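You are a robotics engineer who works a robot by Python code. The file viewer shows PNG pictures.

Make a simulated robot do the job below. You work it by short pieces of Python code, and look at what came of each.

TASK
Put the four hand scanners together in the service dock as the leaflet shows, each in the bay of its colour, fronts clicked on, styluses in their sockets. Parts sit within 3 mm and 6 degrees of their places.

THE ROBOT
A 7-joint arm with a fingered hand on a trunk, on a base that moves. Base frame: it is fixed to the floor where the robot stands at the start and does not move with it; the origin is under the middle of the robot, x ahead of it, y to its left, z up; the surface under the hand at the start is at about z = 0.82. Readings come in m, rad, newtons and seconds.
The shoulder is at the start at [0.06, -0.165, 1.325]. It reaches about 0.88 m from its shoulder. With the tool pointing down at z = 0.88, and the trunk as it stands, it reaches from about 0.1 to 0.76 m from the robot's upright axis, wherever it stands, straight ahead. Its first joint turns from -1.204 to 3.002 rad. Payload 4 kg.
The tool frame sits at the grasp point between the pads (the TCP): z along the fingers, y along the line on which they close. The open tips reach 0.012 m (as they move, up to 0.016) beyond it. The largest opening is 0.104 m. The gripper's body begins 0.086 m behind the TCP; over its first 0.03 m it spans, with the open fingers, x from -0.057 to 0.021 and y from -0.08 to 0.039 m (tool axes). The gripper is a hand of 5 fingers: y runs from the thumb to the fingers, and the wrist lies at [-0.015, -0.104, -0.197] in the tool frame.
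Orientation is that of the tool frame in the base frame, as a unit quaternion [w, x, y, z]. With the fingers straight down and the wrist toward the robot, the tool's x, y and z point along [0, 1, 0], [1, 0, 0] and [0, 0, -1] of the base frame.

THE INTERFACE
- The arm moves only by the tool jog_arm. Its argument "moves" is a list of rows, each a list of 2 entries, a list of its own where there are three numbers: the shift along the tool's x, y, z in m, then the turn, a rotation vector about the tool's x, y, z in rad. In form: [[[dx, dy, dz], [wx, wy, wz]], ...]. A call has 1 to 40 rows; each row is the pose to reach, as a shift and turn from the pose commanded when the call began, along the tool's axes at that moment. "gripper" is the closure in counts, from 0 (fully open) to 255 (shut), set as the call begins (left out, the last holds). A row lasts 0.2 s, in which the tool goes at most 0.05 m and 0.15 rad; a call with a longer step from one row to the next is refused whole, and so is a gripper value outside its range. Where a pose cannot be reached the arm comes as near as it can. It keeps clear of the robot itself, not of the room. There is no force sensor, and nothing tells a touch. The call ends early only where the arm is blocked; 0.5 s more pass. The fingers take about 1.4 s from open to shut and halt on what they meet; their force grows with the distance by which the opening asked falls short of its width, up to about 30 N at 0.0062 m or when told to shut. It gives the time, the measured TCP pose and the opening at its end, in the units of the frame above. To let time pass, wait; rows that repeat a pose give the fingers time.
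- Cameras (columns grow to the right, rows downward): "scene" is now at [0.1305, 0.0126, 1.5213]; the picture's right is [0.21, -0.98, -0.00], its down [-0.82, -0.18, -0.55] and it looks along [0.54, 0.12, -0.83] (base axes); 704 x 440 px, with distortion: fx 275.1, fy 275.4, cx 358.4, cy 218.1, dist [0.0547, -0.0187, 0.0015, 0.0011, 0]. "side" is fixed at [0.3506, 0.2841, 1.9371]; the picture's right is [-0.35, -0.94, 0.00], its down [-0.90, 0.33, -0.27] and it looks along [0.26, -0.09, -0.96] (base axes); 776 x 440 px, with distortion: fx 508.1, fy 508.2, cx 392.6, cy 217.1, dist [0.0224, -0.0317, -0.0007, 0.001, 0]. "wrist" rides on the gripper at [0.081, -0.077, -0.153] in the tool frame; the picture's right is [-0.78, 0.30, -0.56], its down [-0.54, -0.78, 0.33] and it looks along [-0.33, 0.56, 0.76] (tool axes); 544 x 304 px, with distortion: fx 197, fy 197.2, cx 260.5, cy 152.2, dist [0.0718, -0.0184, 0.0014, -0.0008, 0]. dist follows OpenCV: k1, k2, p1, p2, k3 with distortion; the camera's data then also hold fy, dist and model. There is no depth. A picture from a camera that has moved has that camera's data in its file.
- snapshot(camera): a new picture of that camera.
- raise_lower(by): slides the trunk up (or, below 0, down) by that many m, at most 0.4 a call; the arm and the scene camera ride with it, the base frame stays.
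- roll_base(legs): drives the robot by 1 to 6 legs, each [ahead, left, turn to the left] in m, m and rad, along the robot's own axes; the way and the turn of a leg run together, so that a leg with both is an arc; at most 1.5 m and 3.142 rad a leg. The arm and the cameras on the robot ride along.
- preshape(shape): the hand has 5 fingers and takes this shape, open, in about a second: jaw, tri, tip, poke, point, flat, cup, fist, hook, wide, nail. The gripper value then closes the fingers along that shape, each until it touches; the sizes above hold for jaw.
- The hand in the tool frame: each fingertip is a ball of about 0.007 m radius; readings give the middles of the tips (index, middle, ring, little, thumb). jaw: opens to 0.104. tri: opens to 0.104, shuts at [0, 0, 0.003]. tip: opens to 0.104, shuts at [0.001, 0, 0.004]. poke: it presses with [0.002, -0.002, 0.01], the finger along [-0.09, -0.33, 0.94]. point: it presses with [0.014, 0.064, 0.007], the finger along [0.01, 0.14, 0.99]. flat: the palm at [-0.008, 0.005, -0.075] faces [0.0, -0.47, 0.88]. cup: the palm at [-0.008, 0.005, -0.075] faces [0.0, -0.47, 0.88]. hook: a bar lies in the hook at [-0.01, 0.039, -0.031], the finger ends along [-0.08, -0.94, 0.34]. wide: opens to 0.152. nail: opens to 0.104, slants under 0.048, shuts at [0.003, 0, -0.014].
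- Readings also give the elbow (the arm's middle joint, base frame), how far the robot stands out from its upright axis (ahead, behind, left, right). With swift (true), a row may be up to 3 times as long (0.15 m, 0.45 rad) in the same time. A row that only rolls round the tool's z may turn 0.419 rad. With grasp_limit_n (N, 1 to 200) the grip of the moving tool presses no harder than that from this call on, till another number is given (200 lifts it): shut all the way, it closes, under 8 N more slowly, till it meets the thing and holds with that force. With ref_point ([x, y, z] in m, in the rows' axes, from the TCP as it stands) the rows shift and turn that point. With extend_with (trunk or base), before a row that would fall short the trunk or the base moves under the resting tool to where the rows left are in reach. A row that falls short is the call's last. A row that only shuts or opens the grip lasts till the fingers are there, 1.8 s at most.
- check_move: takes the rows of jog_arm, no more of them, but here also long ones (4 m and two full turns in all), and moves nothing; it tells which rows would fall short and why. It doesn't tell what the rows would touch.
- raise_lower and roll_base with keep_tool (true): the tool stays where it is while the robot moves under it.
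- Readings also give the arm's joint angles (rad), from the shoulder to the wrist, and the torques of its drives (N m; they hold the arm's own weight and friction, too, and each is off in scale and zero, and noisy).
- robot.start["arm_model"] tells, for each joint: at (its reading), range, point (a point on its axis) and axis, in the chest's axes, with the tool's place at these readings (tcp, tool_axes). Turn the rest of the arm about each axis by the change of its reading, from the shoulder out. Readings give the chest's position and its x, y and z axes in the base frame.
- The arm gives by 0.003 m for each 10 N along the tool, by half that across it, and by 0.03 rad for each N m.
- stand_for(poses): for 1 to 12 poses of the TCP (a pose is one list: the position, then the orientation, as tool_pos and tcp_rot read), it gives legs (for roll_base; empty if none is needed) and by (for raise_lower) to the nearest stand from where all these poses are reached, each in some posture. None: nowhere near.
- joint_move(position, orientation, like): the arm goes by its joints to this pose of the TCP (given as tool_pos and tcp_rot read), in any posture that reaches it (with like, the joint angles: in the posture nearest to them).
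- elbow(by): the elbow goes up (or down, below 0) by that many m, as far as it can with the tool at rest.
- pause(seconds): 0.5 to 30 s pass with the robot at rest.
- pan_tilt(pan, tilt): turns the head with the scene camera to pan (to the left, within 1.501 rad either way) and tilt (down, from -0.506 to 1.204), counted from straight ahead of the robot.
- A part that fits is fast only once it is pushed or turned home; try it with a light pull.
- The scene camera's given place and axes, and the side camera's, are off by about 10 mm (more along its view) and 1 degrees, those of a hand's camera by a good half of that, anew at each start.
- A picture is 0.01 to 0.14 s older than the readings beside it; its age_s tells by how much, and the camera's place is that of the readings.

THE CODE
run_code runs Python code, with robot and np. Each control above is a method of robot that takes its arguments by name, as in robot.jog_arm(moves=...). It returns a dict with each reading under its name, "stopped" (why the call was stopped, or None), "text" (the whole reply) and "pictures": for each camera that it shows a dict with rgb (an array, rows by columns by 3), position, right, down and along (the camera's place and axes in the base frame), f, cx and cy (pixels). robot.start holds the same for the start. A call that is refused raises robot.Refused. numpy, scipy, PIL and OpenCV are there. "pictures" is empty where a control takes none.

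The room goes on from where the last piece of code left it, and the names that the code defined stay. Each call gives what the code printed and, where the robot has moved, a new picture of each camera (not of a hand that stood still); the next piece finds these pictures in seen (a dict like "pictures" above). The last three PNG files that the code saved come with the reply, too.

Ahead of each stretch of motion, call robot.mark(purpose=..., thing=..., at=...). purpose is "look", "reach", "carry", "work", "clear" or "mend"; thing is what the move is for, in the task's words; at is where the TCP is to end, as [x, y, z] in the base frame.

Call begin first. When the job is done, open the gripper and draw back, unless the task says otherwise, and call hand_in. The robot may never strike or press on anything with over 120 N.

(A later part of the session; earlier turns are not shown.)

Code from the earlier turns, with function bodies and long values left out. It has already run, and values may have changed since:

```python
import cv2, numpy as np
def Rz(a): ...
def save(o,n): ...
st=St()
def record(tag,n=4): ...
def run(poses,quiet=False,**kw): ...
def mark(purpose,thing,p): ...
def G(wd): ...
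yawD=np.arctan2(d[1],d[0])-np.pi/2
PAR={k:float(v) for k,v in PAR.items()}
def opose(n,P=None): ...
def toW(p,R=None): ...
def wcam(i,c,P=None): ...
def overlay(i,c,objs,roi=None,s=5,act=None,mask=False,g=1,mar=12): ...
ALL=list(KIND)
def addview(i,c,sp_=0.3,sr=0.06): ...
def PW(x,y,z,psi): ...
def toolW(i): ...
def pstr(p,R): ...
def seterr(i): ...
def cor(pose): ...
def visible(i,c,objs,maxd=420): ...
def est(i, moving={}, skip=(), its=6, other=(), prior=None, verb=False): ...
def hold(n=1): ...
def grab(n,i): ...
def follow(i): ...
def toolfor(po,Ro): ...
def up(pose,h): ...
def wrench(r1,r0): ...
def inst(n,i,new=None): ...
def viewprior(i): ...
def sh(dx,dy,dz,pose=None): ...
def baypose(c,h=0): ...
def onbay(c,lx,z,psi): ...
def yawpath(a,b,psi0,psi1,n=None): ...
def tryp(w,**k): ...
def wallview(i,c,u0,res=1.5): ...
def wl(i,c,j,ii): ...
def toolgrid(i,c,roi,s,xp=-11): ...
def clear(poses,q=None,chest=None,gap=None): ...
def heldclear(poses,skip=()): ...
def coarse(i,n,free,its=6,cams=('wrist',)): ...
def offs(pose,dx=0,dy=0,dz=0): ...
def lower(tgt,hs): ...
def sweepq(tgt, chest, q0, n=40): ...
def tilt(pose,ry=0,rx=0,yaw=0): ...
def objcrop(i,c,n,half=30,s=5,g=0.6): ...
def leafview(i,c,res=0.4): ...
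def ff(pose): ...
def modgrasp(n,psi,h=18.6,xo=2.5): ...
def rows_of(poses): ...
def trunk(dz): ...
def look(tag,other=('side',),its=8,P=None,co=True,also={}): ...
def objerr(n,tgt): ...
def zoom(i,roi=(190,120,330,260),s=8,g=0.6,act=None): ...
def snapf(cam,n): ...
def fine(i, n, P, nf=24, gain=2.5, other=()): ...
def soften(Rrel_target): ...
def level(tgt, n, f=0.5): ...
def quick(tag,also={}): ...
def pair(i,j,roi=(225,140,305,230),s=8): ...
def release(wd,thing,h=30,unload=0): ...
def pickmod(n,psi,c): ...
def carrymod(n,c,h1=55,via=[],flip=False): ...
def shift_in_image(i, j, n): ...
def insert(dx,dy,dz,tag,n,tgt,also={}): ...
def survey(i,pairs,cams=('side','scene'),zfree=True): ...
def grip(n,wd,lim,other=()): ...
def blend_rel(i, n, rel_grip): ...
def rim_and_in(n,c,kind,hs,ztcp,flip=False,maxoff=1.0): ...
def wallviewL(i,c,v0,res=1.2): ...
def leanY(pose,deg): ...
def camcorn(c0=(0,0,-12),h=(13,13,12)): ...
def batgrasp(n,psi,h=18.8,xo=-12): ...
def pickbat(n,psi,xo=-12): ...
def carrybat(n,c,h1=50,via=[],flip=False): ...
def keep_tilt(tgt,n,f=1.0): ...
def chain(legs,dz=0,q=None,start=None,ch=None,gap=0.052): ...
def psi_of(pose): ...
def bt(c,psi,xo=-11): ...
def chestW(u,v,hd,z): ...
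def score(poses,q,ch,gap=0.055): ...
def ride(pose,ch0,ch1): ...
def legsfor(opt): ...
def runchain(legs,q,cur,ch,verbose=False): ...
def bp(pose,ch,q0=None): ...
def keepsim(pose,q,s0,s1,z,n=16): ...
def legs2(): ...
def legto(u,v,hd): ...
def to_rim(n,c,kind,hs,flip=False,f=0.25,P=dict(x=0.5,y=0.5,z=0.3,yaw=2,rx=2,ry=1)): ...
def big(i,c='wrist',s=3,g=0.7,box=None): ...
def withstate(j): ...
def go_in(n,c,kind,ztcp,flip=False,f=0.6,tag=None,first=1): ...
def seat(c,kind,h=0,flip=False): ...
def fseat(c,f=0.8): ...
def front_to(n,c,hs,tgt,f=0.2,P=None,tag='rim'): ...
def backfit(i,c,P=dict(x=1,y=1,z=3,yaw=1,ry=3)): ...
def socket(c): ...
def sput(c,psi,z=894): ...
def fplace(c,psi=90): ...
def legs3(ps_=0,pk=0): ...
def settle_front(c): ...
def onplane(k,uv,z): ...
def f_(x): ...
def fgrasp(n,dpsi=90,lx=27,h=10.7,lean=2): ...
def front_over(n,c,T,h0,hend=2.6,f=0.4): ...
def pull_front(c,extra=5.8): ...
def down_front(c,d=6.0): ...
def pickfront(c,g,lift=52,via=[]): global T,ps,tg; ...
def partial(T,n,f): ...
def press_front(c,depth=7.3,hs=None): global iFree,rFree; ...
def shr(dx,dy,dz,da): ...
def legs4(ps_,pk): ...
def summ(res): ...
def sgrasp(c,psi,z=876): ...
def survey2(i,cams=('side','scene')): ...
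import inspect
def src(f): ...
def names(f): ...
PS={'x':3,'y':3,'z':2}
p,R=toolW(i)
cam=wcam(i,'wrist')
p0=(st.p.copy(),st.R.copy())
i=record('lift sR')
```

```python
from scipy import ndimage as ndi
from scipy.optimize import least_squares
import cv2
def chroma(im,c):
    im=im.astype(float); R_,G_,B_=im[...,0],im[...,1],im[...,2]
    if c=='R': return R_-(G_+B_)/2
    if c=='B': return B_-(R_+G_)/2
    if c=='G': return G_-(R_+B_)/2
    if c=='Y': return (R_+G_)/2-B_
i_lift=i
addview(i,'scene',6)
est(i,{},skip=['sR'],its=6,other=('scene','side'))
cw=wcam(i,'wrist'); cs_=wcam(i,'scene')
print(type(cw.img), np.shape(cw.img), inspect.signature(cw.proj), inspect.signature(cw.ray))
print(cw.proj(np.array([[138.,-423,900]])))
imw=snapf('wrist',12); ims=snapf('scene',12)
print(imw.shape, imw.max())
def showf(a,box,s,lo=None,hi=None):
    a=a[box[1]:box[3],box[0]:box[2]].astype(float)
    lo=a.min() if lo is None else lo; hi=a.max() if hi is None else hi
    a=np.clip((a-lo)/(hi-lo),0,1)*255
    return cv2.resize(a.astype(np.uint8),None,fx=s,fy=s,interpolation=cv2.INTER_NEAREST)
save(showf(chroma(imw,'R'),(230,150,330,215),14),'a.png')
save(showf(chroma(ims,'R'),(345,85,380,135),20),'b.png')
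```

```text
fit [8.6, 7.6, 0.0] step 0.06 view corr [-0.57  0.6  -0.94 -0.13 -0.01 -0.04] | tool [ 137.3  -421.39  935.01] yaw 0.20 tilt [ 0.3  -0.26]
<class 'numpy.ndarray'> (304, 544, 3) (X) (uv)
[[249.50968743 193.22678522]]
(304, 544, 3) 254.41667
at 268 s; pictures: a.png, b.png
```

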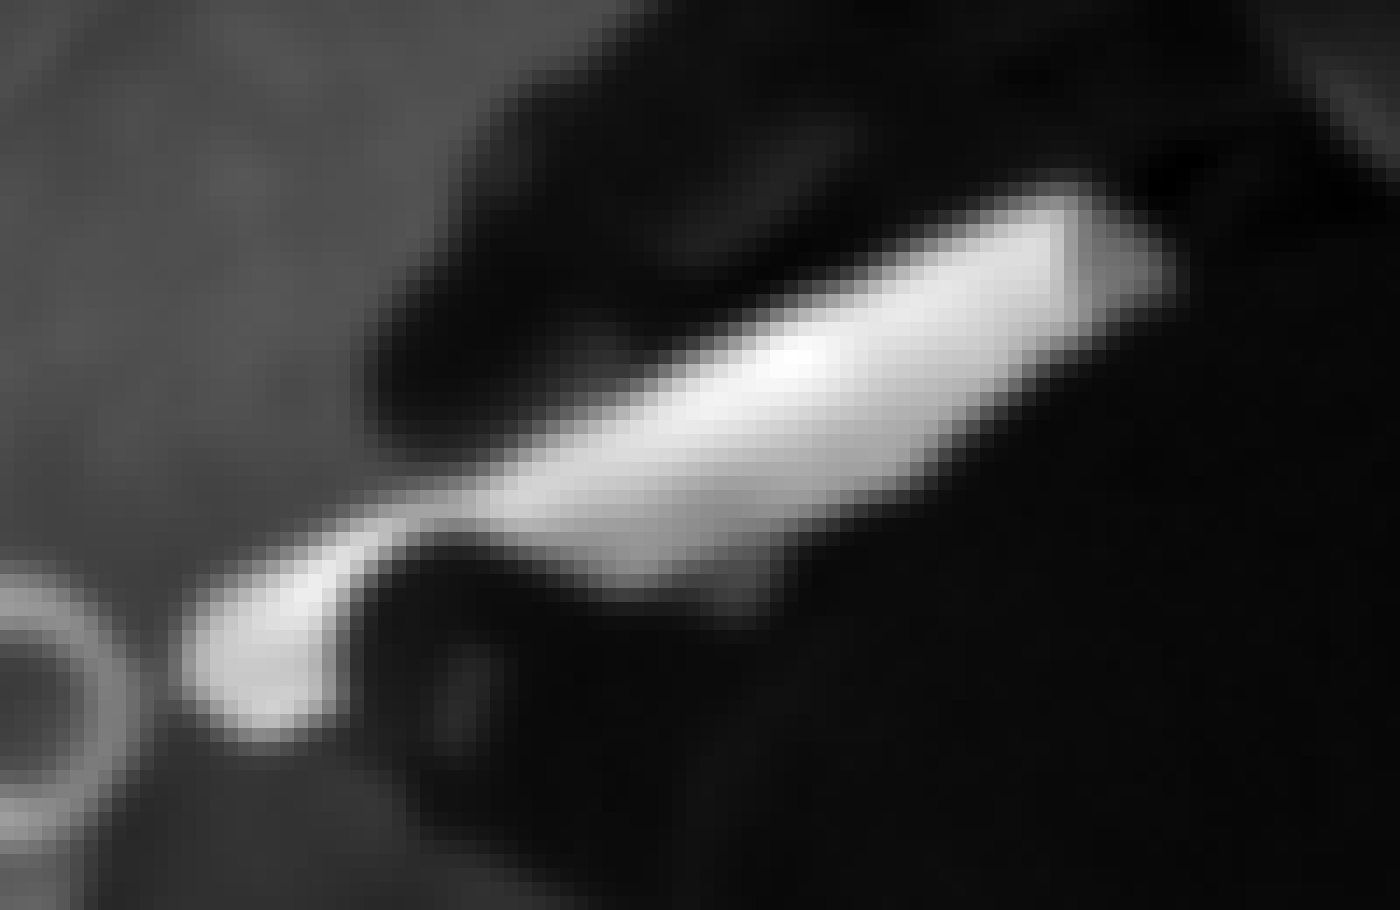

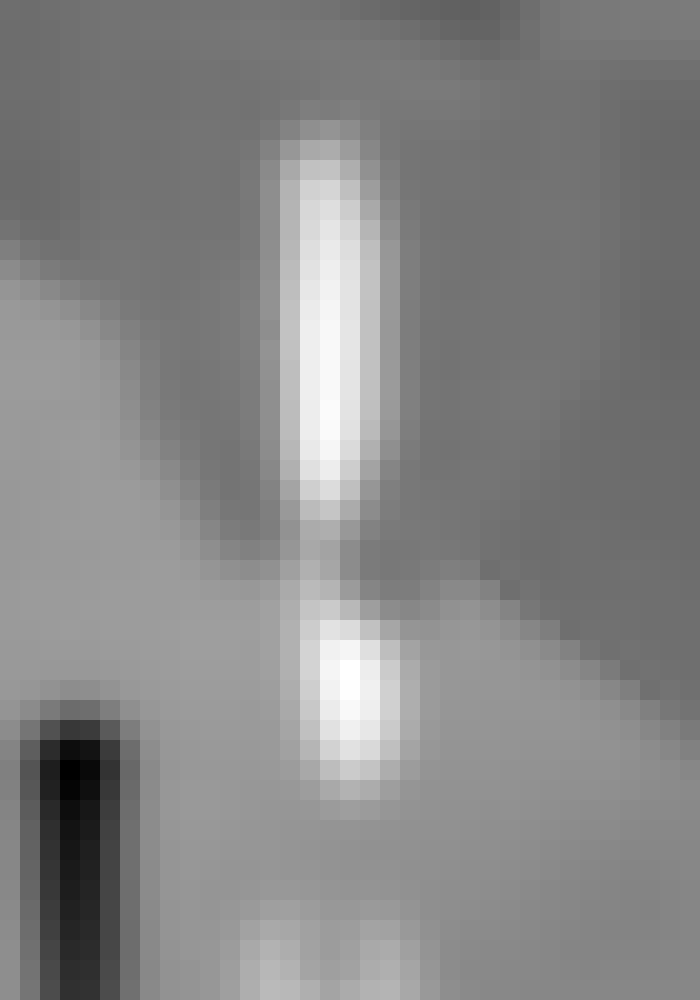

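```python
from scipy.spatial import ConvexHull
from matplotlib.path import Path as MPath
SP=dict(r=5.5,L=100.,Ls=90.,rt=1.5,rc=4.2,hc=1.5)
def sty_pts(g,a,sp,n=48):
    # g: point on the axis at distance sp['sg'] from top; a: unit axis pointing DOWN (top->tip)
    e1=np.cross(a,[1,0,0.]); e1/=np.linalg.norm(e1); e2=np.cross(a,e1)
    th=np.linspace(0,2*np.pi,n,endpoint=False); ring=np.outer(np.cos(th),e1)+np.outer(np.sin(th),e2)
    prof=[(0,sp['rc']),(sp['hc'],sp['r']),(sp['Ls'],sp['r']),(sp['L'],sp['rt'])]
    return np.concatenate([g+a*s+ring*r for s,r in prof])
def outline(cam,top,a,sp,step=0.7):
    uv=cam.proj(sty_pts(top,a,sp)); h=ConvexHull(uv); P_=uv[h.vertices]
    # long sides bend little under distortion: ignored
    return P_,h.equations
def sample_outline(P_,step=0.7):
    Q=np.vstack([P_,P_[:1]]); d=np.r_[0,np.cumsum(np.linalg.norm(np.diff(Q,axis=0),axis=1))]
    t=np.arange(0,d[-1],step); pts=np.c_[np.interp(t,d,Q[:,0]),np.interp(t,d,Q[:,1])]
    t2=(t+0.3)%d[-1]; t1=(t-0.3)%d[-1]
    tg=np.c_[np.interp(t2,d,Q[:,0])-np.interp(t1,d,Q[:,0]),np.interp(t2,d,Q[:,1])-np.interp(t1,d,Q[:,1])]
    tg/=np.linalg.norm(tg,axis=1)[:,None]; nr=np.c_[tg[:,1],-tg[:,0]]
    return pts,nr
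def edges_on(im,pts,nr,c,rng=2.0):
    ts=np.arange(-rng,rng+1e-6,0.1); out=[];wt=[]
    g=(im/255.)**0.8
    X=pts[:,None,:]+nr[:,None,:]*ts[None,:,None]
    def samp(A,X): return ndi.map_coordinates(A,[X[...,1],X[...,0]],order=3,mode='nearest')
    d=0.5
    gr=np.sqrt(sum((samp(g[...,k],X+nr[:,None,:]*d)-samp(g[...,k],X-nr[:,None,:]*d))**2 for k in range(3)))
    ch=chroma(im,c); cd=samp(ch,X-nr[:,None,:]*1.0)-samp(ch,X+nr[:,None,:]*1.0)
    sc=gr*np.clip(cd/15,0,1)*np.exp(-0.5*(ts/(rng*0.9))**2)[None]
    k=sc.argmax(1); ok=(k>0)&(k<len(ts)-1)&(sc.max(1)>0.025)
    return pts+nr*ts[k][:,None],ok
# parts of the wrist picture hidden by the thumb
THUMB=MPath(np.array([(253,206),(252.5,194),(256,188.5),(262,186.5),(268,188),(276,191.5),(283,192.5),(288,188),(293,183),(300,176),(308,170.5),(316,167),(340,160),(340,240),(253,240)]))
def hid_w(p): return THUMB.contains_points(p)
def axis_of(x): 
    a=np.array([np.tan(np.radians(x[3])),np.tan(np.radians(x[4])),1.]); return a/np.linalg.norm(a)
def sty_world(x,p,R):
    # x: x0,y0 (axis at tool z=0), ztop, tilt x, tilt y (deg; tip's lean along tool x,y)
    a=axis_of(x); top=np.array([x[0],x[1],0])+a*x[2]/a[2]
    return p+R@top,R@a
def sty_fit(i,c,x0,sig,ims,free_sp={},its=6,cams=('wrist','scene'),hide={},show=True,wts={'wrist':1,'scene':1,'side':1}):
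    p,R=toolW(i); CM={k:wcam(i,k) for k in cams}
    ks=list(free_sp); z0=np.r_[x0,[SP[k] for k in ks]]; sg=np.r_[sig,[free_sp[k] for k in ks]]; z=z0.copy()
    def spz(z): return dict(SP,**dict(zip(ks,z[5:])))
    for it in range(its):
        obs={}
        top,a=sty_world(z,p,R)
        for k,cam in CM.items():
            P_,_=outline(cam,top,a,spz(z)); pts,nr=sample_outline(P_)
            e,ok=edges_on(ims[k],pts,nr,c,rng=(4 if it<2 else 1.6) if k=='wrist' else (2 if it<2 else 1.2))
            if k=='wrist': ok&=~hid_w(pts)
            if k in hide: ok&=~hide[k](pts)
            obs[k]=e[ok]
        def res(z):
            top,a=sty_world(z,p,R); r=[]
            for k,cam in CM.items():
                _,eq=outline(cam,top,a,spz(z))
                d=(obs[k]@eq[:,:2].T+eq[:,2]).max(1)/0.25
                r.append(np.sign(d)*np.sqrt(2*np.log1p(d*d/2))*0.5*wts[k])
            return np.concatenate(r+[(z-z0)/sg])
        s=least_squares(res,z,diff_step=None,x_scale=sg,jac='3-point'); z=s.x
    cov=np.linalg.inv(s.jac.T@s.jac)
    print('sty',z.round(2),'+-',np.sqrt(np.diag(cov)).round(2),{k:len(v) for k,v in obs.items()})
    top,a=sty_world(z,p,R); sp=spz(z)
    print(' top',top.round(2),'tip',(top+a*sp['L']).round(2),'shoulder',(top+a*sp['Ls']).round(2),'lean W deg',np.degrees(a[:2]).round(2))
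    if show:
        tiles=[]
        for k,cam in CM.items():
            P_,_=outline(cam,top,a,sp); m=P_.mean(0); hw=48 if k=='wrist' else 24; s_=800//(2*hw)
            b=(int(m[0]-hw),int(m[1]-hw)); im=(np.clip(ims[k][b[1]:b[1]+2*hw,b[0]:b[0]+2*hw]/255,0,1)**0.7*255).astype(np.uint8)
            im=cv2.resize(im,None,fx=s_,fy=s_,interpolation=cv2.INTER_CUBIC)
            f=lambda q:tuple(np.round((q-b+0.5)*s_-0.5).astype(int))
            pts,_=sample_outline(P_,0.5)
            for q in pts: cv2.circle(im,f(q),1,(0,255,255),-1)
            for q in obs[k]: cv2.circle(im,f(q),1,(255,255,255),-1)
            tiles.append(im[:768,:768])
        save(np.hstack(tiles),'sty.png')
    return z,sp
ims_={'wrist':imw,'scene':ims}
z,sp=sty_fit(i,'R',np.array([-2.5,0.5,-49,0,-3.]),np.array([1.,1,1.5,4,4]),ims_,{'Ls':6,'L':4})
```

```text
Traceback (most recent call last):
  File "code179", line 2, in <module>
    from matplotlib.path import Path as MPath
ModuleNotFoundError: No module named 'matplotlib'
at 268 s; pictures: none, as the robot has not moved
```

```python
SP=dict(r=5.5,L=100.,Ls=90.,rt=1.5,rc=4.2,hc=1.5)
def sty_pts(g,a,sp,n=48):
    e1=np.cross(a,[1,0,0.]); e1/=np.linalg.norm(e1); e2=np.cross(a,e1)
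    th=np.linspace(0,2*np.pi,n,endpoint=False); ring=np.outer(np.cos(th),e1)+np.outer(np.sin(th),e2)
    prof=[(0,sp['rc']),(sp['hc'],sp['r']),(sp['Ls'],sp['r']),(sp['L'],sp['rt'])]
    return np.concatenate([g+a*s+ring*r for s,r in prof])
def outline(cam,top,a,sp,step=0.7):
    uv=cam.proj(sty_pts(top,a,sp)); h=ConvexHull(uv); P_=uv[h.vertices]
    return P_,h.equations
def sample_outline(P_,step=0.7):
    Q=np.vstack([P_,P_[:1]]); d=np.r_[0,np.cumsum(np.linalg.norm(np.diff(Q,axis=0),axis=1))]
    t=np.arange(0,d[-1],step); pts=np.c_[np.interp(t,d,Q[:,0]),np.interp(t,d,Q[:,1])]
    t2=(t+0.3)%d[-1]; t1=(t-0.3)%d[-1]
    tg=np.c_[np.interp(t2,d,Q[:,0])-np.interp(t1,d,Q[:,0]),np.interp(t2,d,Q[:,1])-np.interp(t1,d,Q[:,1])]
    tg/=np.linalg.norm(tg,axis=1)[:,None]; nr=np.c_[tg[:,1],-tg[:,0]]
    return pts,nr
def edges_on(im,pts,nr,c,rng=2.0):
    ts=np.arange(-rng,rng+1e-6,0.1)
    g=(np.clip(im,0,255)/255.)**0.8
    X=pts[:,None,:]+nr[:,None,:]*ts[None,:,None]
    def samp(A,X): return ndi.map_coordinates(A,[X[...,1],X[...,0]],order=3,mode='nearest')
    d=0.5
    gr=np.sqrt(sum((samp(g[...,k],X+nr[:,None,:]*d)-samp(g[...,k],X-nr[:,None,:]*d))**2 for k in range(3)))
    ch=chroma(im,c); cd=samp(ch,X-nr[:,None,:]*1.0)-samp(ch,X+nr[:,None,:]*1.0)
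    sc=gr*np.clip(cd/15,0,1)*np.exp(-0.5*(ts/(rng*1.2))**2)[None]
    k=sc.argmax(1); ok=(k>0)&(k<len(ts)-1)&(sc.max(1)>0.025)
    return pts+nr*ts[k][:,None],ok
THUMB=np.array([(253,206),(252.5,194),(256,188.5),(262,186.5),(268,188),(276,191.5),(283,192.5),(288,188),(293,183),(300,176),(308,170.5),(316,167),(340,160),(340,240),(253,240)],np.float32)
def inpoly(poly,p): return np.array([cv2.pointPolygonTest(poly,(float(a),float(b)),False)>=0 for a,b in p],bool)
def hid_w(p): return inpoly(THUMB,p)
def axis_of(x): 
    a=np.array([np.tan(np.radians(x[3])),np.tan(np.radians(x[4])),1.]); return a/np.linalg.norm(a)
def sty_world(x,p,R):
    a=axis_of(x); top=np.array([x[0],x[1],0])+a*x[2]/a[2]
    return p+R@top,R@a
def sty_fit(i,c,x0,sig,ims,free_sp={},its=6,cams=('wrist','scene'),hide={},show=True,wts={'wrist':1,'scene':1,'side':1}):
    p,R=toolW(i); CM={k:wcam(i,k) for k in cams}
    ks=list(free_sp); z0=np.r_[x0,[SP[k] for k in ks]]; sg=np.r_[sig,[free_sp[k] for k in ks]]; z=z0.copy()
    def spz(z): return dict(SP,**dict(zip(ks,z[5:])))
    for it in range(its):
        obs={}
        top,a=sty_world(z,p,R)
        for k,cam in CM.items():
            P_,_=outline(cam,top,a,spz(z)); pts,nr=sample_outline(P_)
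            e,ok=edges_on(ims[k],pts,nr,c,rng=(4 if it<2 else 1.6) if k=='wrist' else (2 if it<2 else 1.2))
            if k=='wrist': ok&=~hid_w(pts)
            if k in hide: ok&=~hide[k](pts)
            obs[k]=e[ok]
        def res(z):
            top,a=sty_world(z,p,R); r=[]
            for k,cam in CM.items():
                _,eq=outline(cam,top,a,spz(z))
                d=(obs[k]@eq[:,:2].T+eq[:,2]).max(1)/0.25
                r.append(np.sign(d)*np.sqrt(2*np.log1p(d*d/2))*0.5*wts[k])
            return np.concatenate(r+[(z-z0)/sg])
        s=least_squares(res,z,x_scale=sg,jac='3-point'); z=s.x
    cov=np.linalg.inv(s.jac.T@s.jac)
    print('sty',z.round(2),'+-',np.sqrt(np.diag(cov)).round(2),{k:len(v) for k,v in obs.items()})
    top,a=sty_world(z,p,R); sp=spz(z)
    print(' top',top.round(2),'tip',(top+a*sp['L']).round(2),'shoulder',(top+a*sp['Ls']).round(2),'lean W deg',np.degrees(a[:2]).round(2))
    if show:
        tiles=[]
        for k,cam in CM.items():
            P_,_=outline(cam,top,a,sp); m=(P_.max(0)+P_.min(0))/2; hw=48 if k=='wrist' else 24; s_=768//(2*hw)
            b=(int(m[0]-hw),int(m[1]-hw)); im=(np.clip(ims[k][b[1]:b[1]+2*hw,b[0]:b[0]+2*hw]/255,0,1)**0.7*255).astype(np.uint8)
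            im=cv2.resize(im,None,fx=s_,fy=s_,interpolation=cv2.INTER_CUBIC)
            f=lambda q:tuple(int(t) for t in np.round((q-b+0.5)*s_-0.5))
            pts,_=sample_outline(P_,0.5)
            for q in pts: cv2.circle(im,f(q),1,(0,255,255),-1)
            for q in obs[k]: cv2.circle(im,f(q),1,(255,255,255),-1)
            tiles.append(im[:768,:768])
        save(np.hstack(tiles),'sty.png')
    return z,sp
ims_={'wrist':imw,'scene':ims}
z,sp=sty_fit(i,'R',np.array([-2.5,0.5,-49,0,-3.]),np.array([1.,1,1.5,4,4]),ims_,{'Ls':6,'L':4})
```

```text
sty [ -1.35   0.39 -48.3   -3.74  -1.67  91.18  99.6 ] +- [0.43 0.5  0.9  0.65 0.76 2.02 2.19] {'wrist': 151, 'scene': 97}
 top [ 138.88 -419.83  983.32] tip [ 136.45 -425.83  883.93] shoulder [ 136.66 -425.32  892.33] lean W deg [-1.4  -3.45]
at 268 s; pictures: sty.png
```

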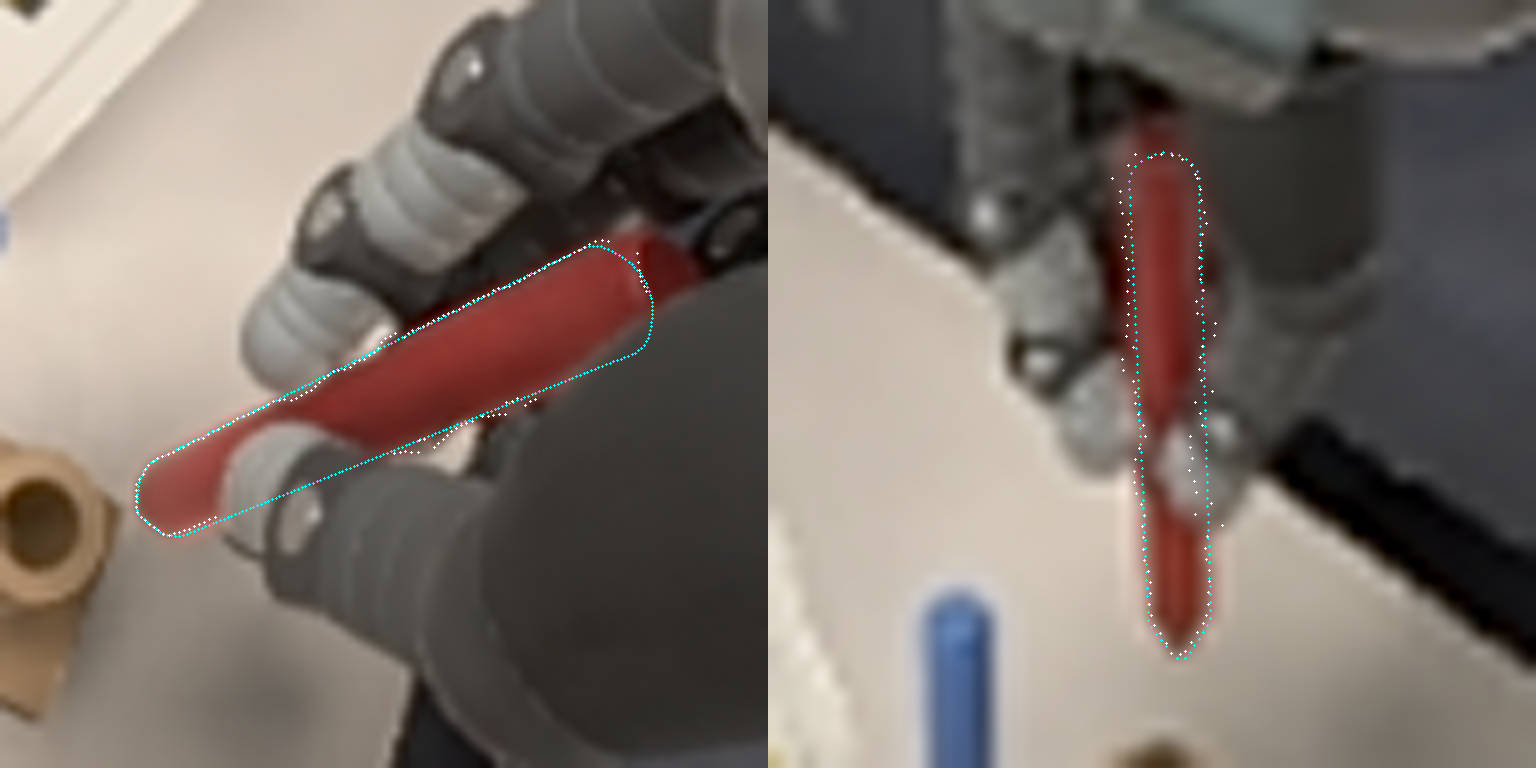

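```python
for x0 in ([-2.5,0.5,-51,0,-5.],[-2.5,0.5,-55,-2,-3.]):
    z,sp=sty_fit(i,'R',np.array(x0),np.array([1.5,1.5,5,5,5]),ims_,{'Ls':6,'L':5},its=8)
```

```text
sty [ -1.68   0.81 -52.74  -2.01  -3.85  93.31 101.06] +- [0.59 0.69 1.3  0.86 1.01 2.14 2.35] {'wrist': 163, 'scene': 103}
 top [ 141.42 -421.48  987.77] tip [ 135.11 -424.52  886.95] shoulder [ 135.6  -424.28  894.68] lean W deg [-3.58 -1.72]
sty [ -1.35   0.41 -53.76  -2.51  -3.23  94.29 102.26] +- [0.57 0.67 1.29 0.83 0.98 2.15 2.37] {'wrist': 164, 'scene': 102}
 top [ 140.5  -420.65  988.78] tip [ 135.21 -424.61  886.74] shoulder [ 135.63 -424.3   894.69] lean W deg [-2.96 -2.22]
at 268 s; pictures: sty.png
```

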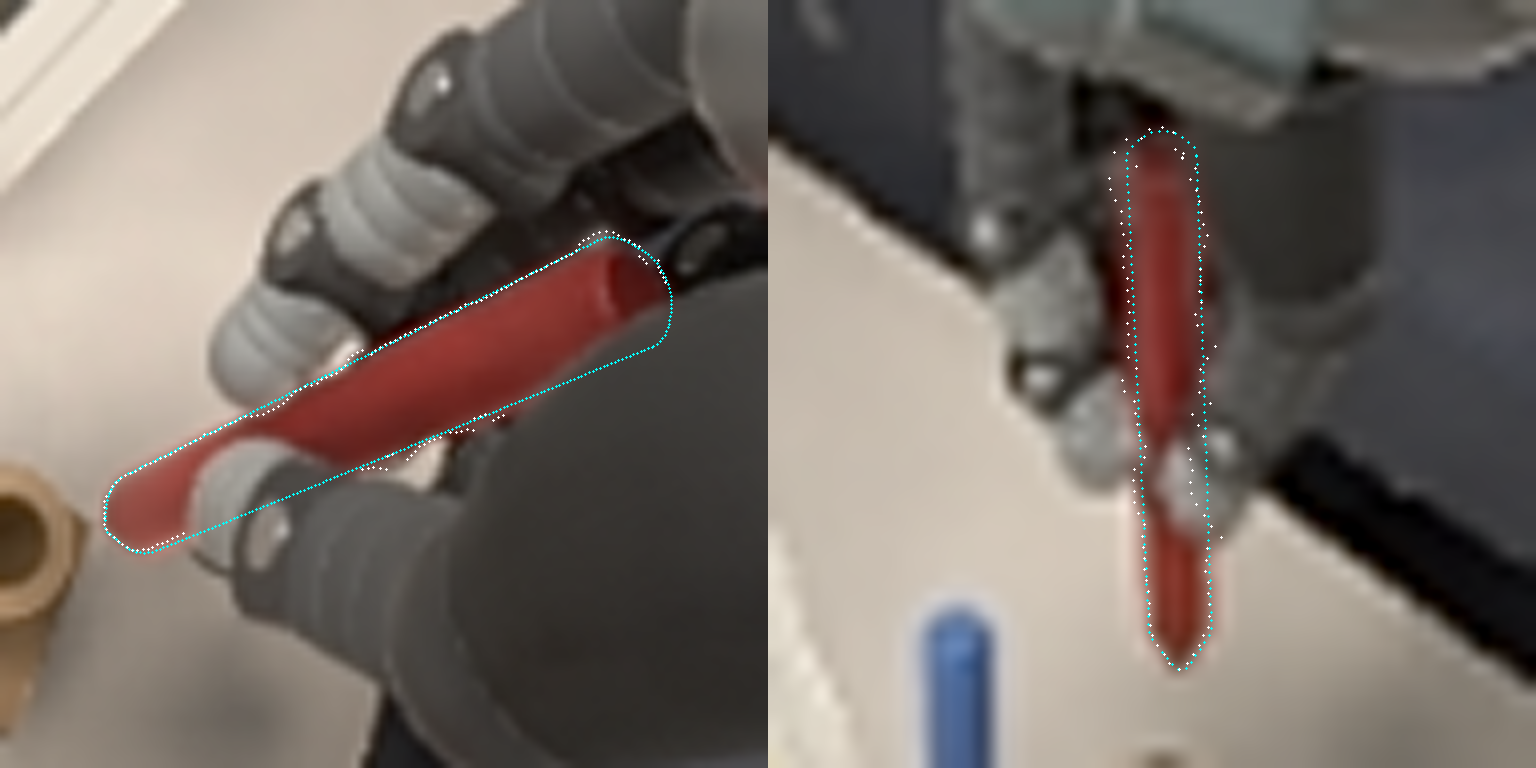

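```python
from scipy.spatial.transform import Rotation as Rot
SP.update(Ls=92.5,L=100.5)
XS=np.array([-1.9,0.9,-52.3,-1.9,-3.9])
def stool(x,c,psi,ztip,dxy=(0,0),f=1.0):
    # tool pose (base) that stands the held stylus upright over socket c with its tip at ztip
    s=socket(c); p0,R0=PW(0,0,0,psi); Rw=Rz(-yawD)@R0
    a=Rw@axis_of(x); ax=np.cross(a,[0,0,-1.]); ang=np.arcsin(np.linalg.norm(ax))
    Rw=Rot.from_rotvec(ax/np.linalg.norm(ax)*ang*f).as_matrix()@Rw
    top,a=sty_world(x,np.zeros(3),Rw); tip=top+a*SP['L']
    pw=np.array([s[0]+dxy[0],s[1]+dxy[1],ztip])-tip
    return PW(*pw,psi)[0],Rz(yawD)@Rw
print(np.round(Rz(-yawD)@PW(0,0,0,0)[1],3))
FF=np.array([-0.0003,0.0005,-0.0008])
t=stool(XS,'R',5,864)
print(toW(t[0]),np.round(Rz(-yawD)@t[1],3))
w=[PW(95,-405,952,0),(PW(92,-150,950,3)),ff(up(t,28)),ff(t)]
ps=tryp(w)
```

```text
[[ 0.  1.  0.]
 [ 1.  0.  0.]
 [ 0.  0. -1.]]
[ 99.20015627 137.94500931 912.05157259] [[-0.088  0.994  0.065]
 [ 0.996  0.086  0.039]
 [ 0.033  0.068 -0.997]]
sim ok True q_end [ 0.97  0.25 -1.46  1.86  0.32 -1.45  1.31] margin 0.42 maxstep 0.16 elbow [ -94. -204. 1078.] {'leaflet': (88, 'fing'), 'shelfUp': (59, 'fore'), 'styl': (8, 'thumb')}
17 every row is in reach
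at 268 s; pictures: scene, wrist, side
```

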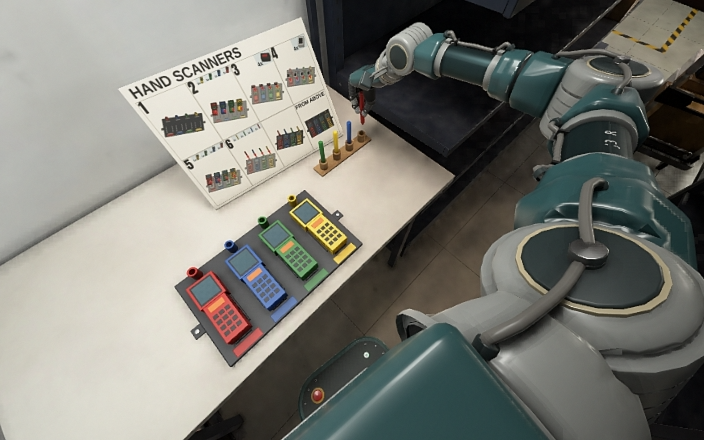

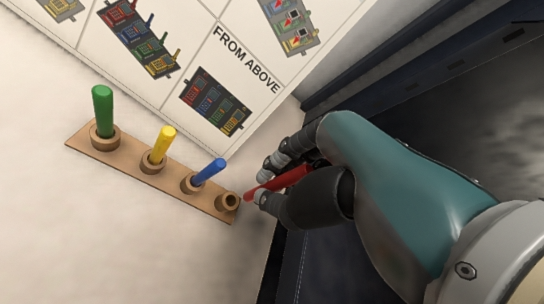

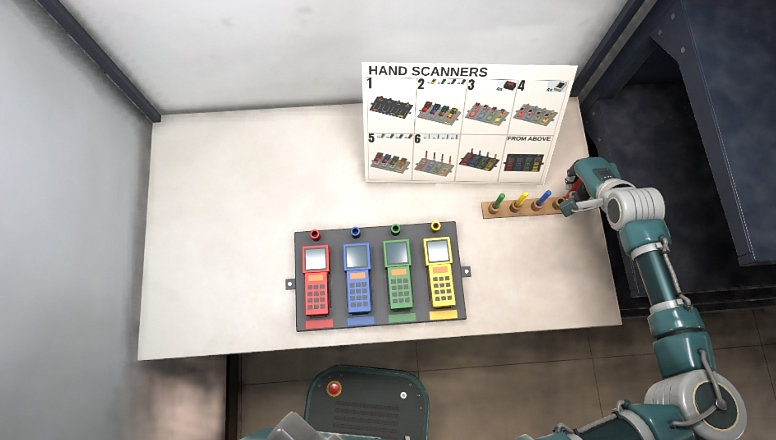

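```python
def rodclear(ps,others):
    pts=np.array([toW(st.p)]+[toW(p[0]) for p in ps]); t_=np.linspace(0,len(pts)-1,len(pts)*10)
    P_=np.c_[[np.interp(t_,np.arange(len(pts)),pts[:,k]) for k in range(3)]].T
    out={}
    for n in others:
        o=opose(n)[0]; m=P_[:,2]-55<o[2]
        out[n]=round(float(np.linalg.norm(P_[m,:2]-o[:2],axis=1).min()-11),1) if m.any() else 999
    print('rod clear',out); return min(out.values()) if out else 999
print(np.array([toW(p[0]) for p in ps]).round(0)[:6])
assert rodclear(ps,['sB','sY','sG'])>15
ALL.remove('sR')
run(ps)
def slook(tag,c,x0,sig=(0.7,0.7,1.5,2,2),cams=('wrist','scene'),hide={},nf=10):
    i=record(tag); addview(i,'wrist',6); addview(i,'scene',6)
    est(i,{},its=6,other=('scene','side')); seterr(i)
    ims={k:snapf(k,nf) for k in cams}
    z,sp=sty_fit(i,c,np.array(x0),np.array(sig),ims,its=6,cams=cams,hide=hide)
    p,R=toolW(i); top,a=sty_world(z,p,R); s=socket(c)
    print(' tip - socket',(top+a*SP['L']-s).round(2),' shoulder - socket',(top+a*SP['Ls']-s).round(2))
    return i,z,ims
i,z,ims=slook('over R socket','R',XS)
save(overlay(i,'wrist',ALL,roi=(170,130,330,260),s=8,g=0.7),'a.png')
save(big(i,'side',10,0.7,box=(270,190,370,290)),'b.png')
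```

```text
[[ 125. -415.  941.]
 [ 102. -403.  949.]
 [  95. -366.  952.]
 [  94. -324.  951.]
 [  94. -282.  951.]
 [  93. -240.  951.]]
rod clear {'sB': 30.9, 'sY': 33.9, 'sG': 34.2}
t=271.5 stopped None | dock [101.1 135.9 913.3] yaw 4.59 err mm [ 1.5 -1.6  0.4] rot err deg [ 0.17 -0.1  -0.33] gap 0.0049
  q [0.977, 0.257, -1.471, 1.871, 0.318, -1.452, 1.325] tau [12.61, -3.34, 4.42, 3.45, -1.08, 0.36, 0.01] elbow [-0.093 -0.203  1.081]
fit [6.8, 6.5, 0.0] step 0.02 view corr [-0.93 -0.59  1.09  0.13  0.05  0.06] | tool [ 99.91 135.81 913.54] yaw 4.57 tilt [ 2.46 -3.88]
sty [ -1.11   0.25 -51.33  -0.97  -2.96] +- [0.37 0.4  0.62 0.25 0.25] {'wrist': 156, 'scene': 0}
 top [ 99.34 133.6  964.91] tip [101.12 135.8  864.45] shoulder [100.98 135.63 872.44] lean W deg [1.01 1.25]
 tip - socket [ 0.85 -0.33  6.64]  shoulder - socket [ 0.71 -0.5  14.63]
at 272 s; pictures: scene, wrist, side, sty.png, a.png, b.png
```

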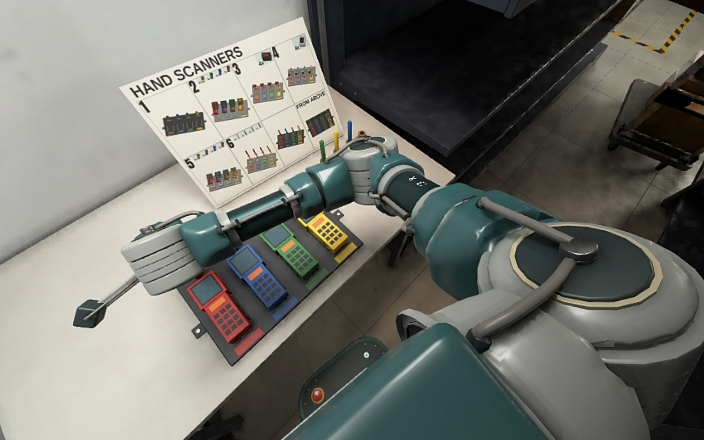

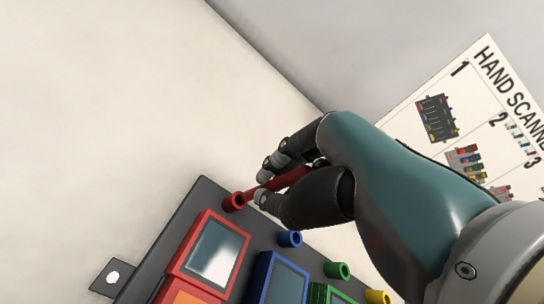

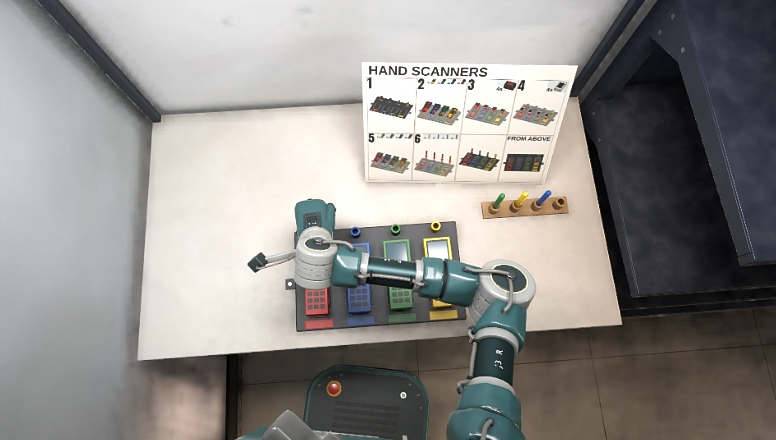

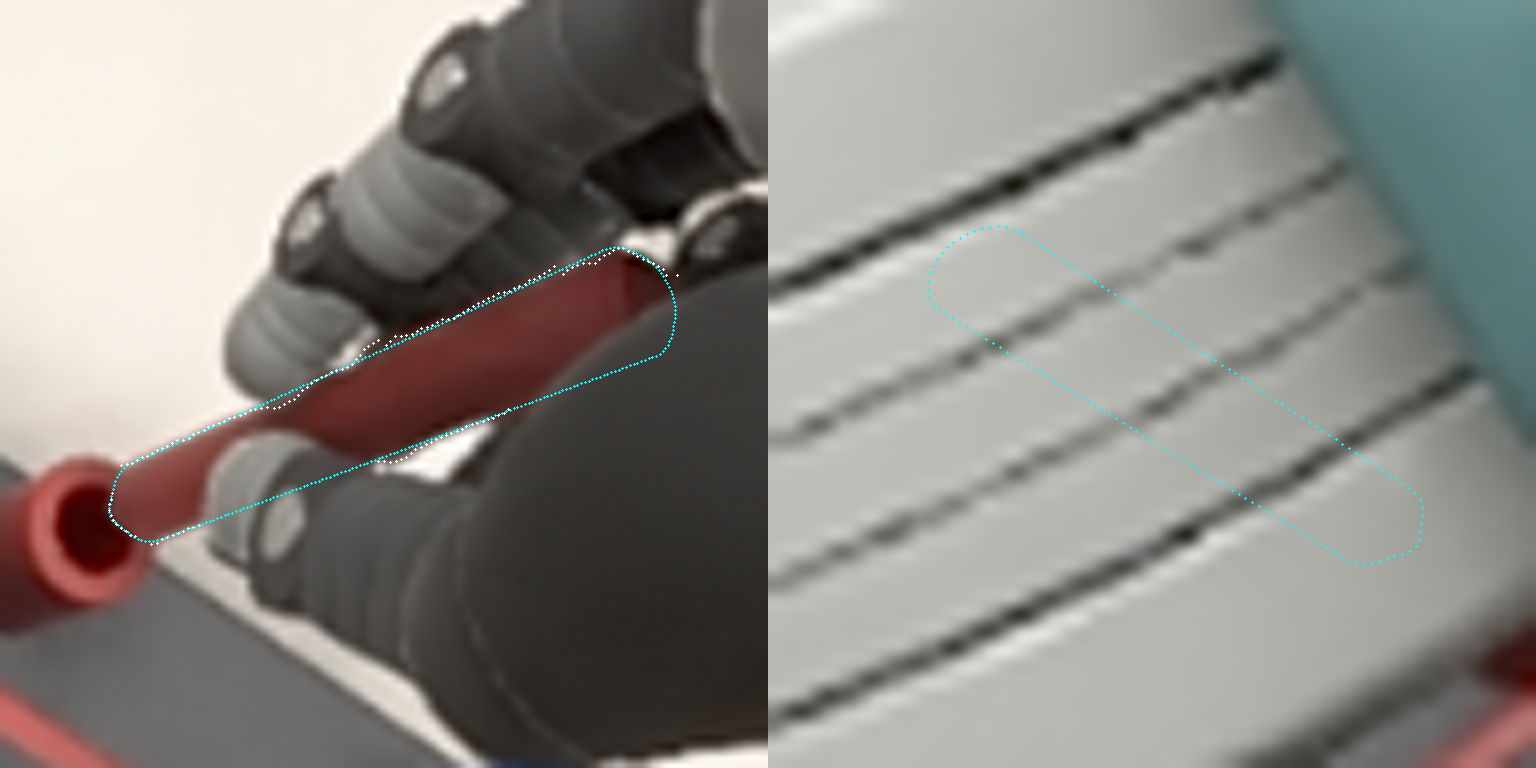

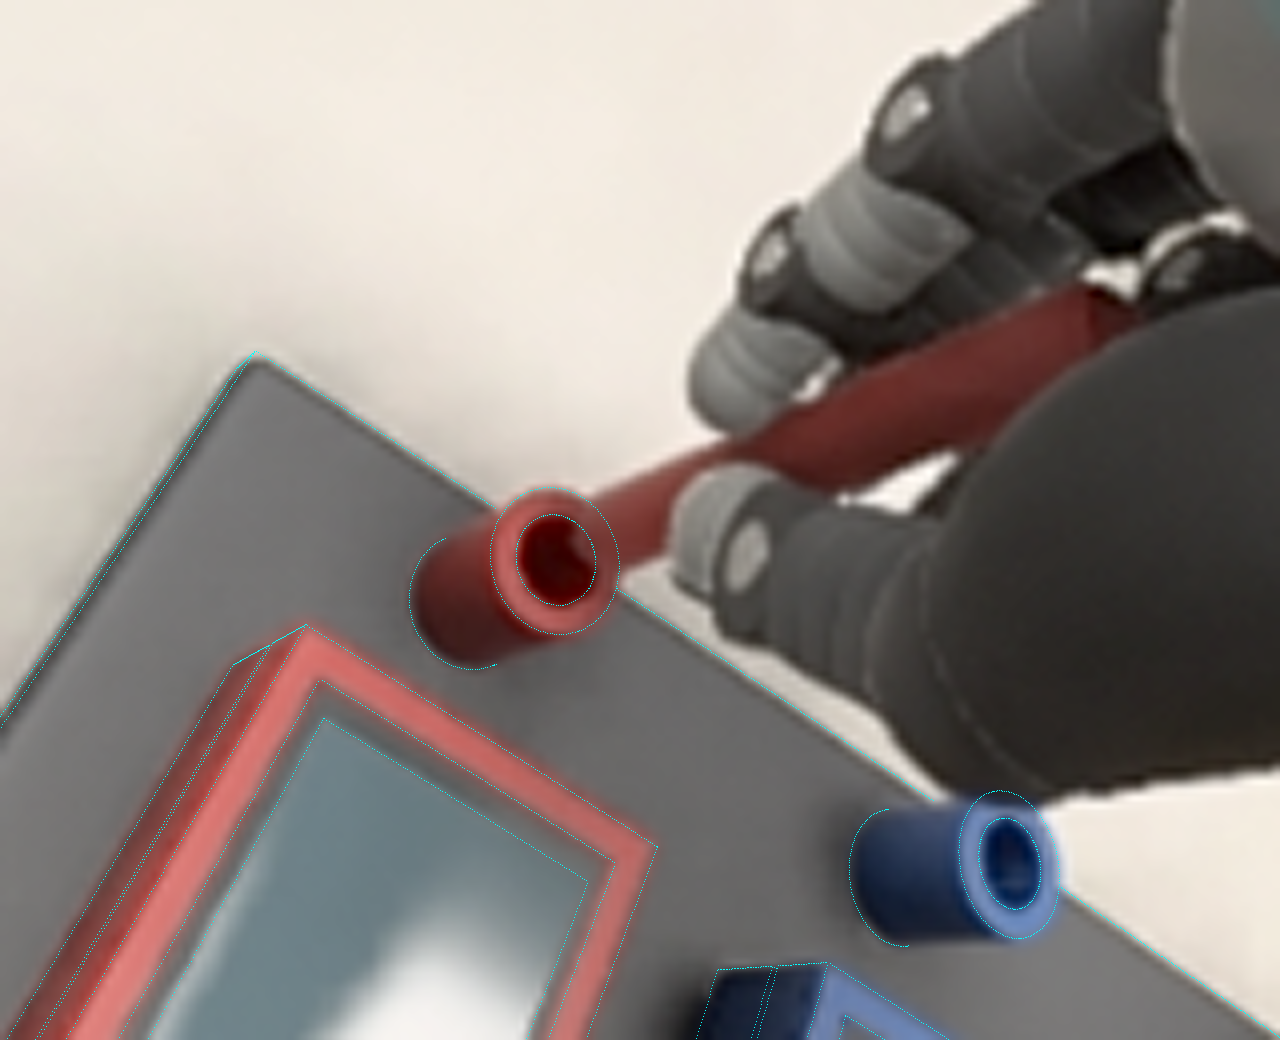

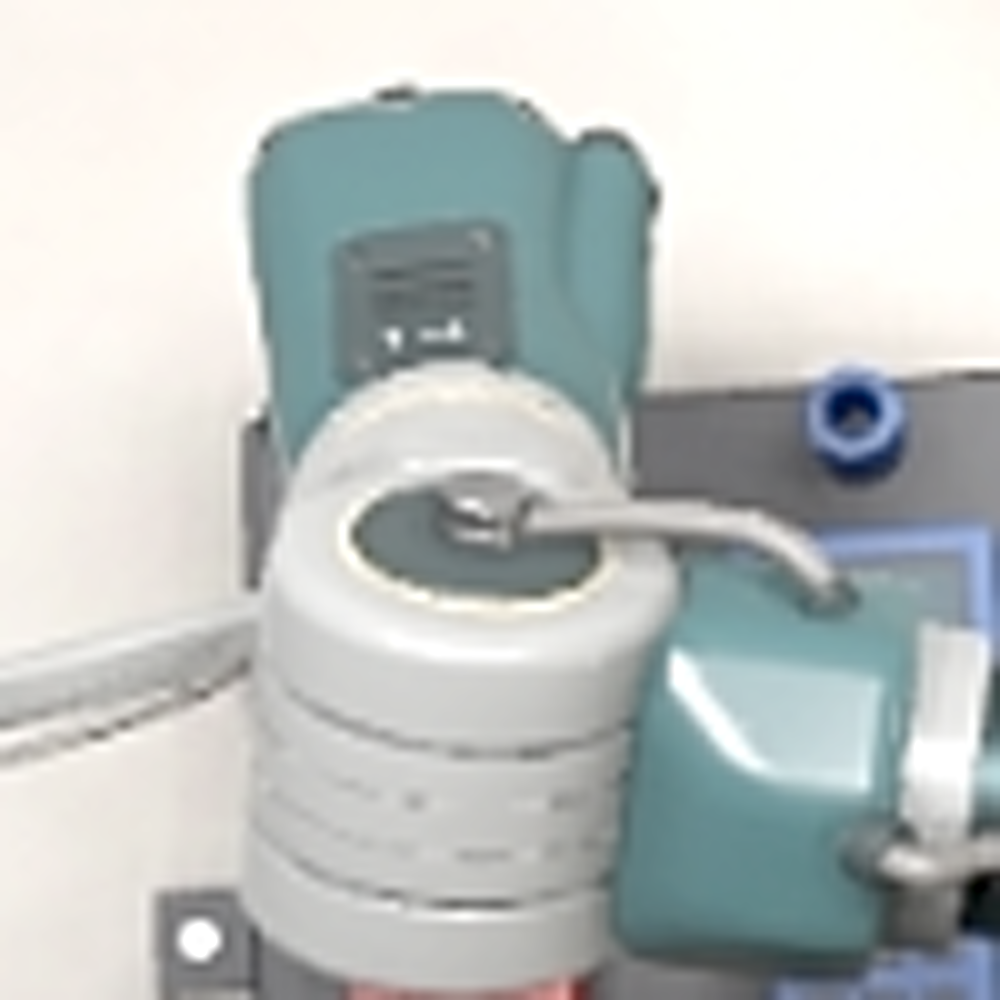

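```python
XS=np.array([-1.4,0.55,-51.7,-1.25,-3.2])
ts=[cor(stool(XS,'R',5,h)) for h in (860,855,849,842,836,832)]
print([toW(t[0]).round(1) for t in ts], toW(st.p))
r0=st.r
run(ts)
wrench(st.r,r0)
i,z,ims=slook('in R socket','R',XS,cams=('wrist',))
save(overlay(i,'wrist',ALL,roi=(200,140,330,240),s=10,g=0.7),'a.png')
```

```text
[array([ 99.3, 139.2, 908. ]), array([ 99.3, 139.2, 903. ]), array([ 99.3, 139.2, 897. ]), array([ 99.3, 139.2, 890. ]), array([ 99.3, 139.2, 884. ]), array([ 99.3, 139.2, 880. ])] [ 99.63277618 137.55406173 912.85157259]
t=273.0 stopped None | dock [100.7 135.7 881. ] yaw 5.21 err mm [ 1.4 -3.5  1. ] rot err deg [ 0.2  -0.01 -0.11] gap 0.0049
  q [0.949, 0.248, -1.511, 1.805, 0.293, -1.393, 1.325] tau [12.68, -2.21, 4.61, 3.54, -1.12, 0.31, 0.0] elbow [-0.098 -0.2    1.074]
F [ 1.   3.4 -0.6] M [-0.59  0.15 -0.33] | F only [-0.   0.7 -0.3]
fit [7.1, 6.5, 0.0] step 0.29 view corr [-0.8  -1.04  1.19  0.04 -0.01  0.07] | tool [ 99.47 137.06 881.66] yaw 5.12 tilt [ 1.7  -2.85]
sty [-1.150e+00 -5.000e-02 -5.255e+01 -2.230e+00 -2.810e+00] +- [0.43 0.47 0.94 0.96 1.08] {'wrist': 124}
 top [ 99.3  136.63 934.28] tip [ 99.74 135.27 833.79] shoulder [ 99.7  135.38 841.79] lean W deg [ 0.25 -0.77]
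 tip - socket [ -0.53  -0.86 -24.02]  shoulder - socket [ -0.56  -0.75 -16.02]
at 273 s; pictures: scene, wrist, side, sty.png, a.png
```

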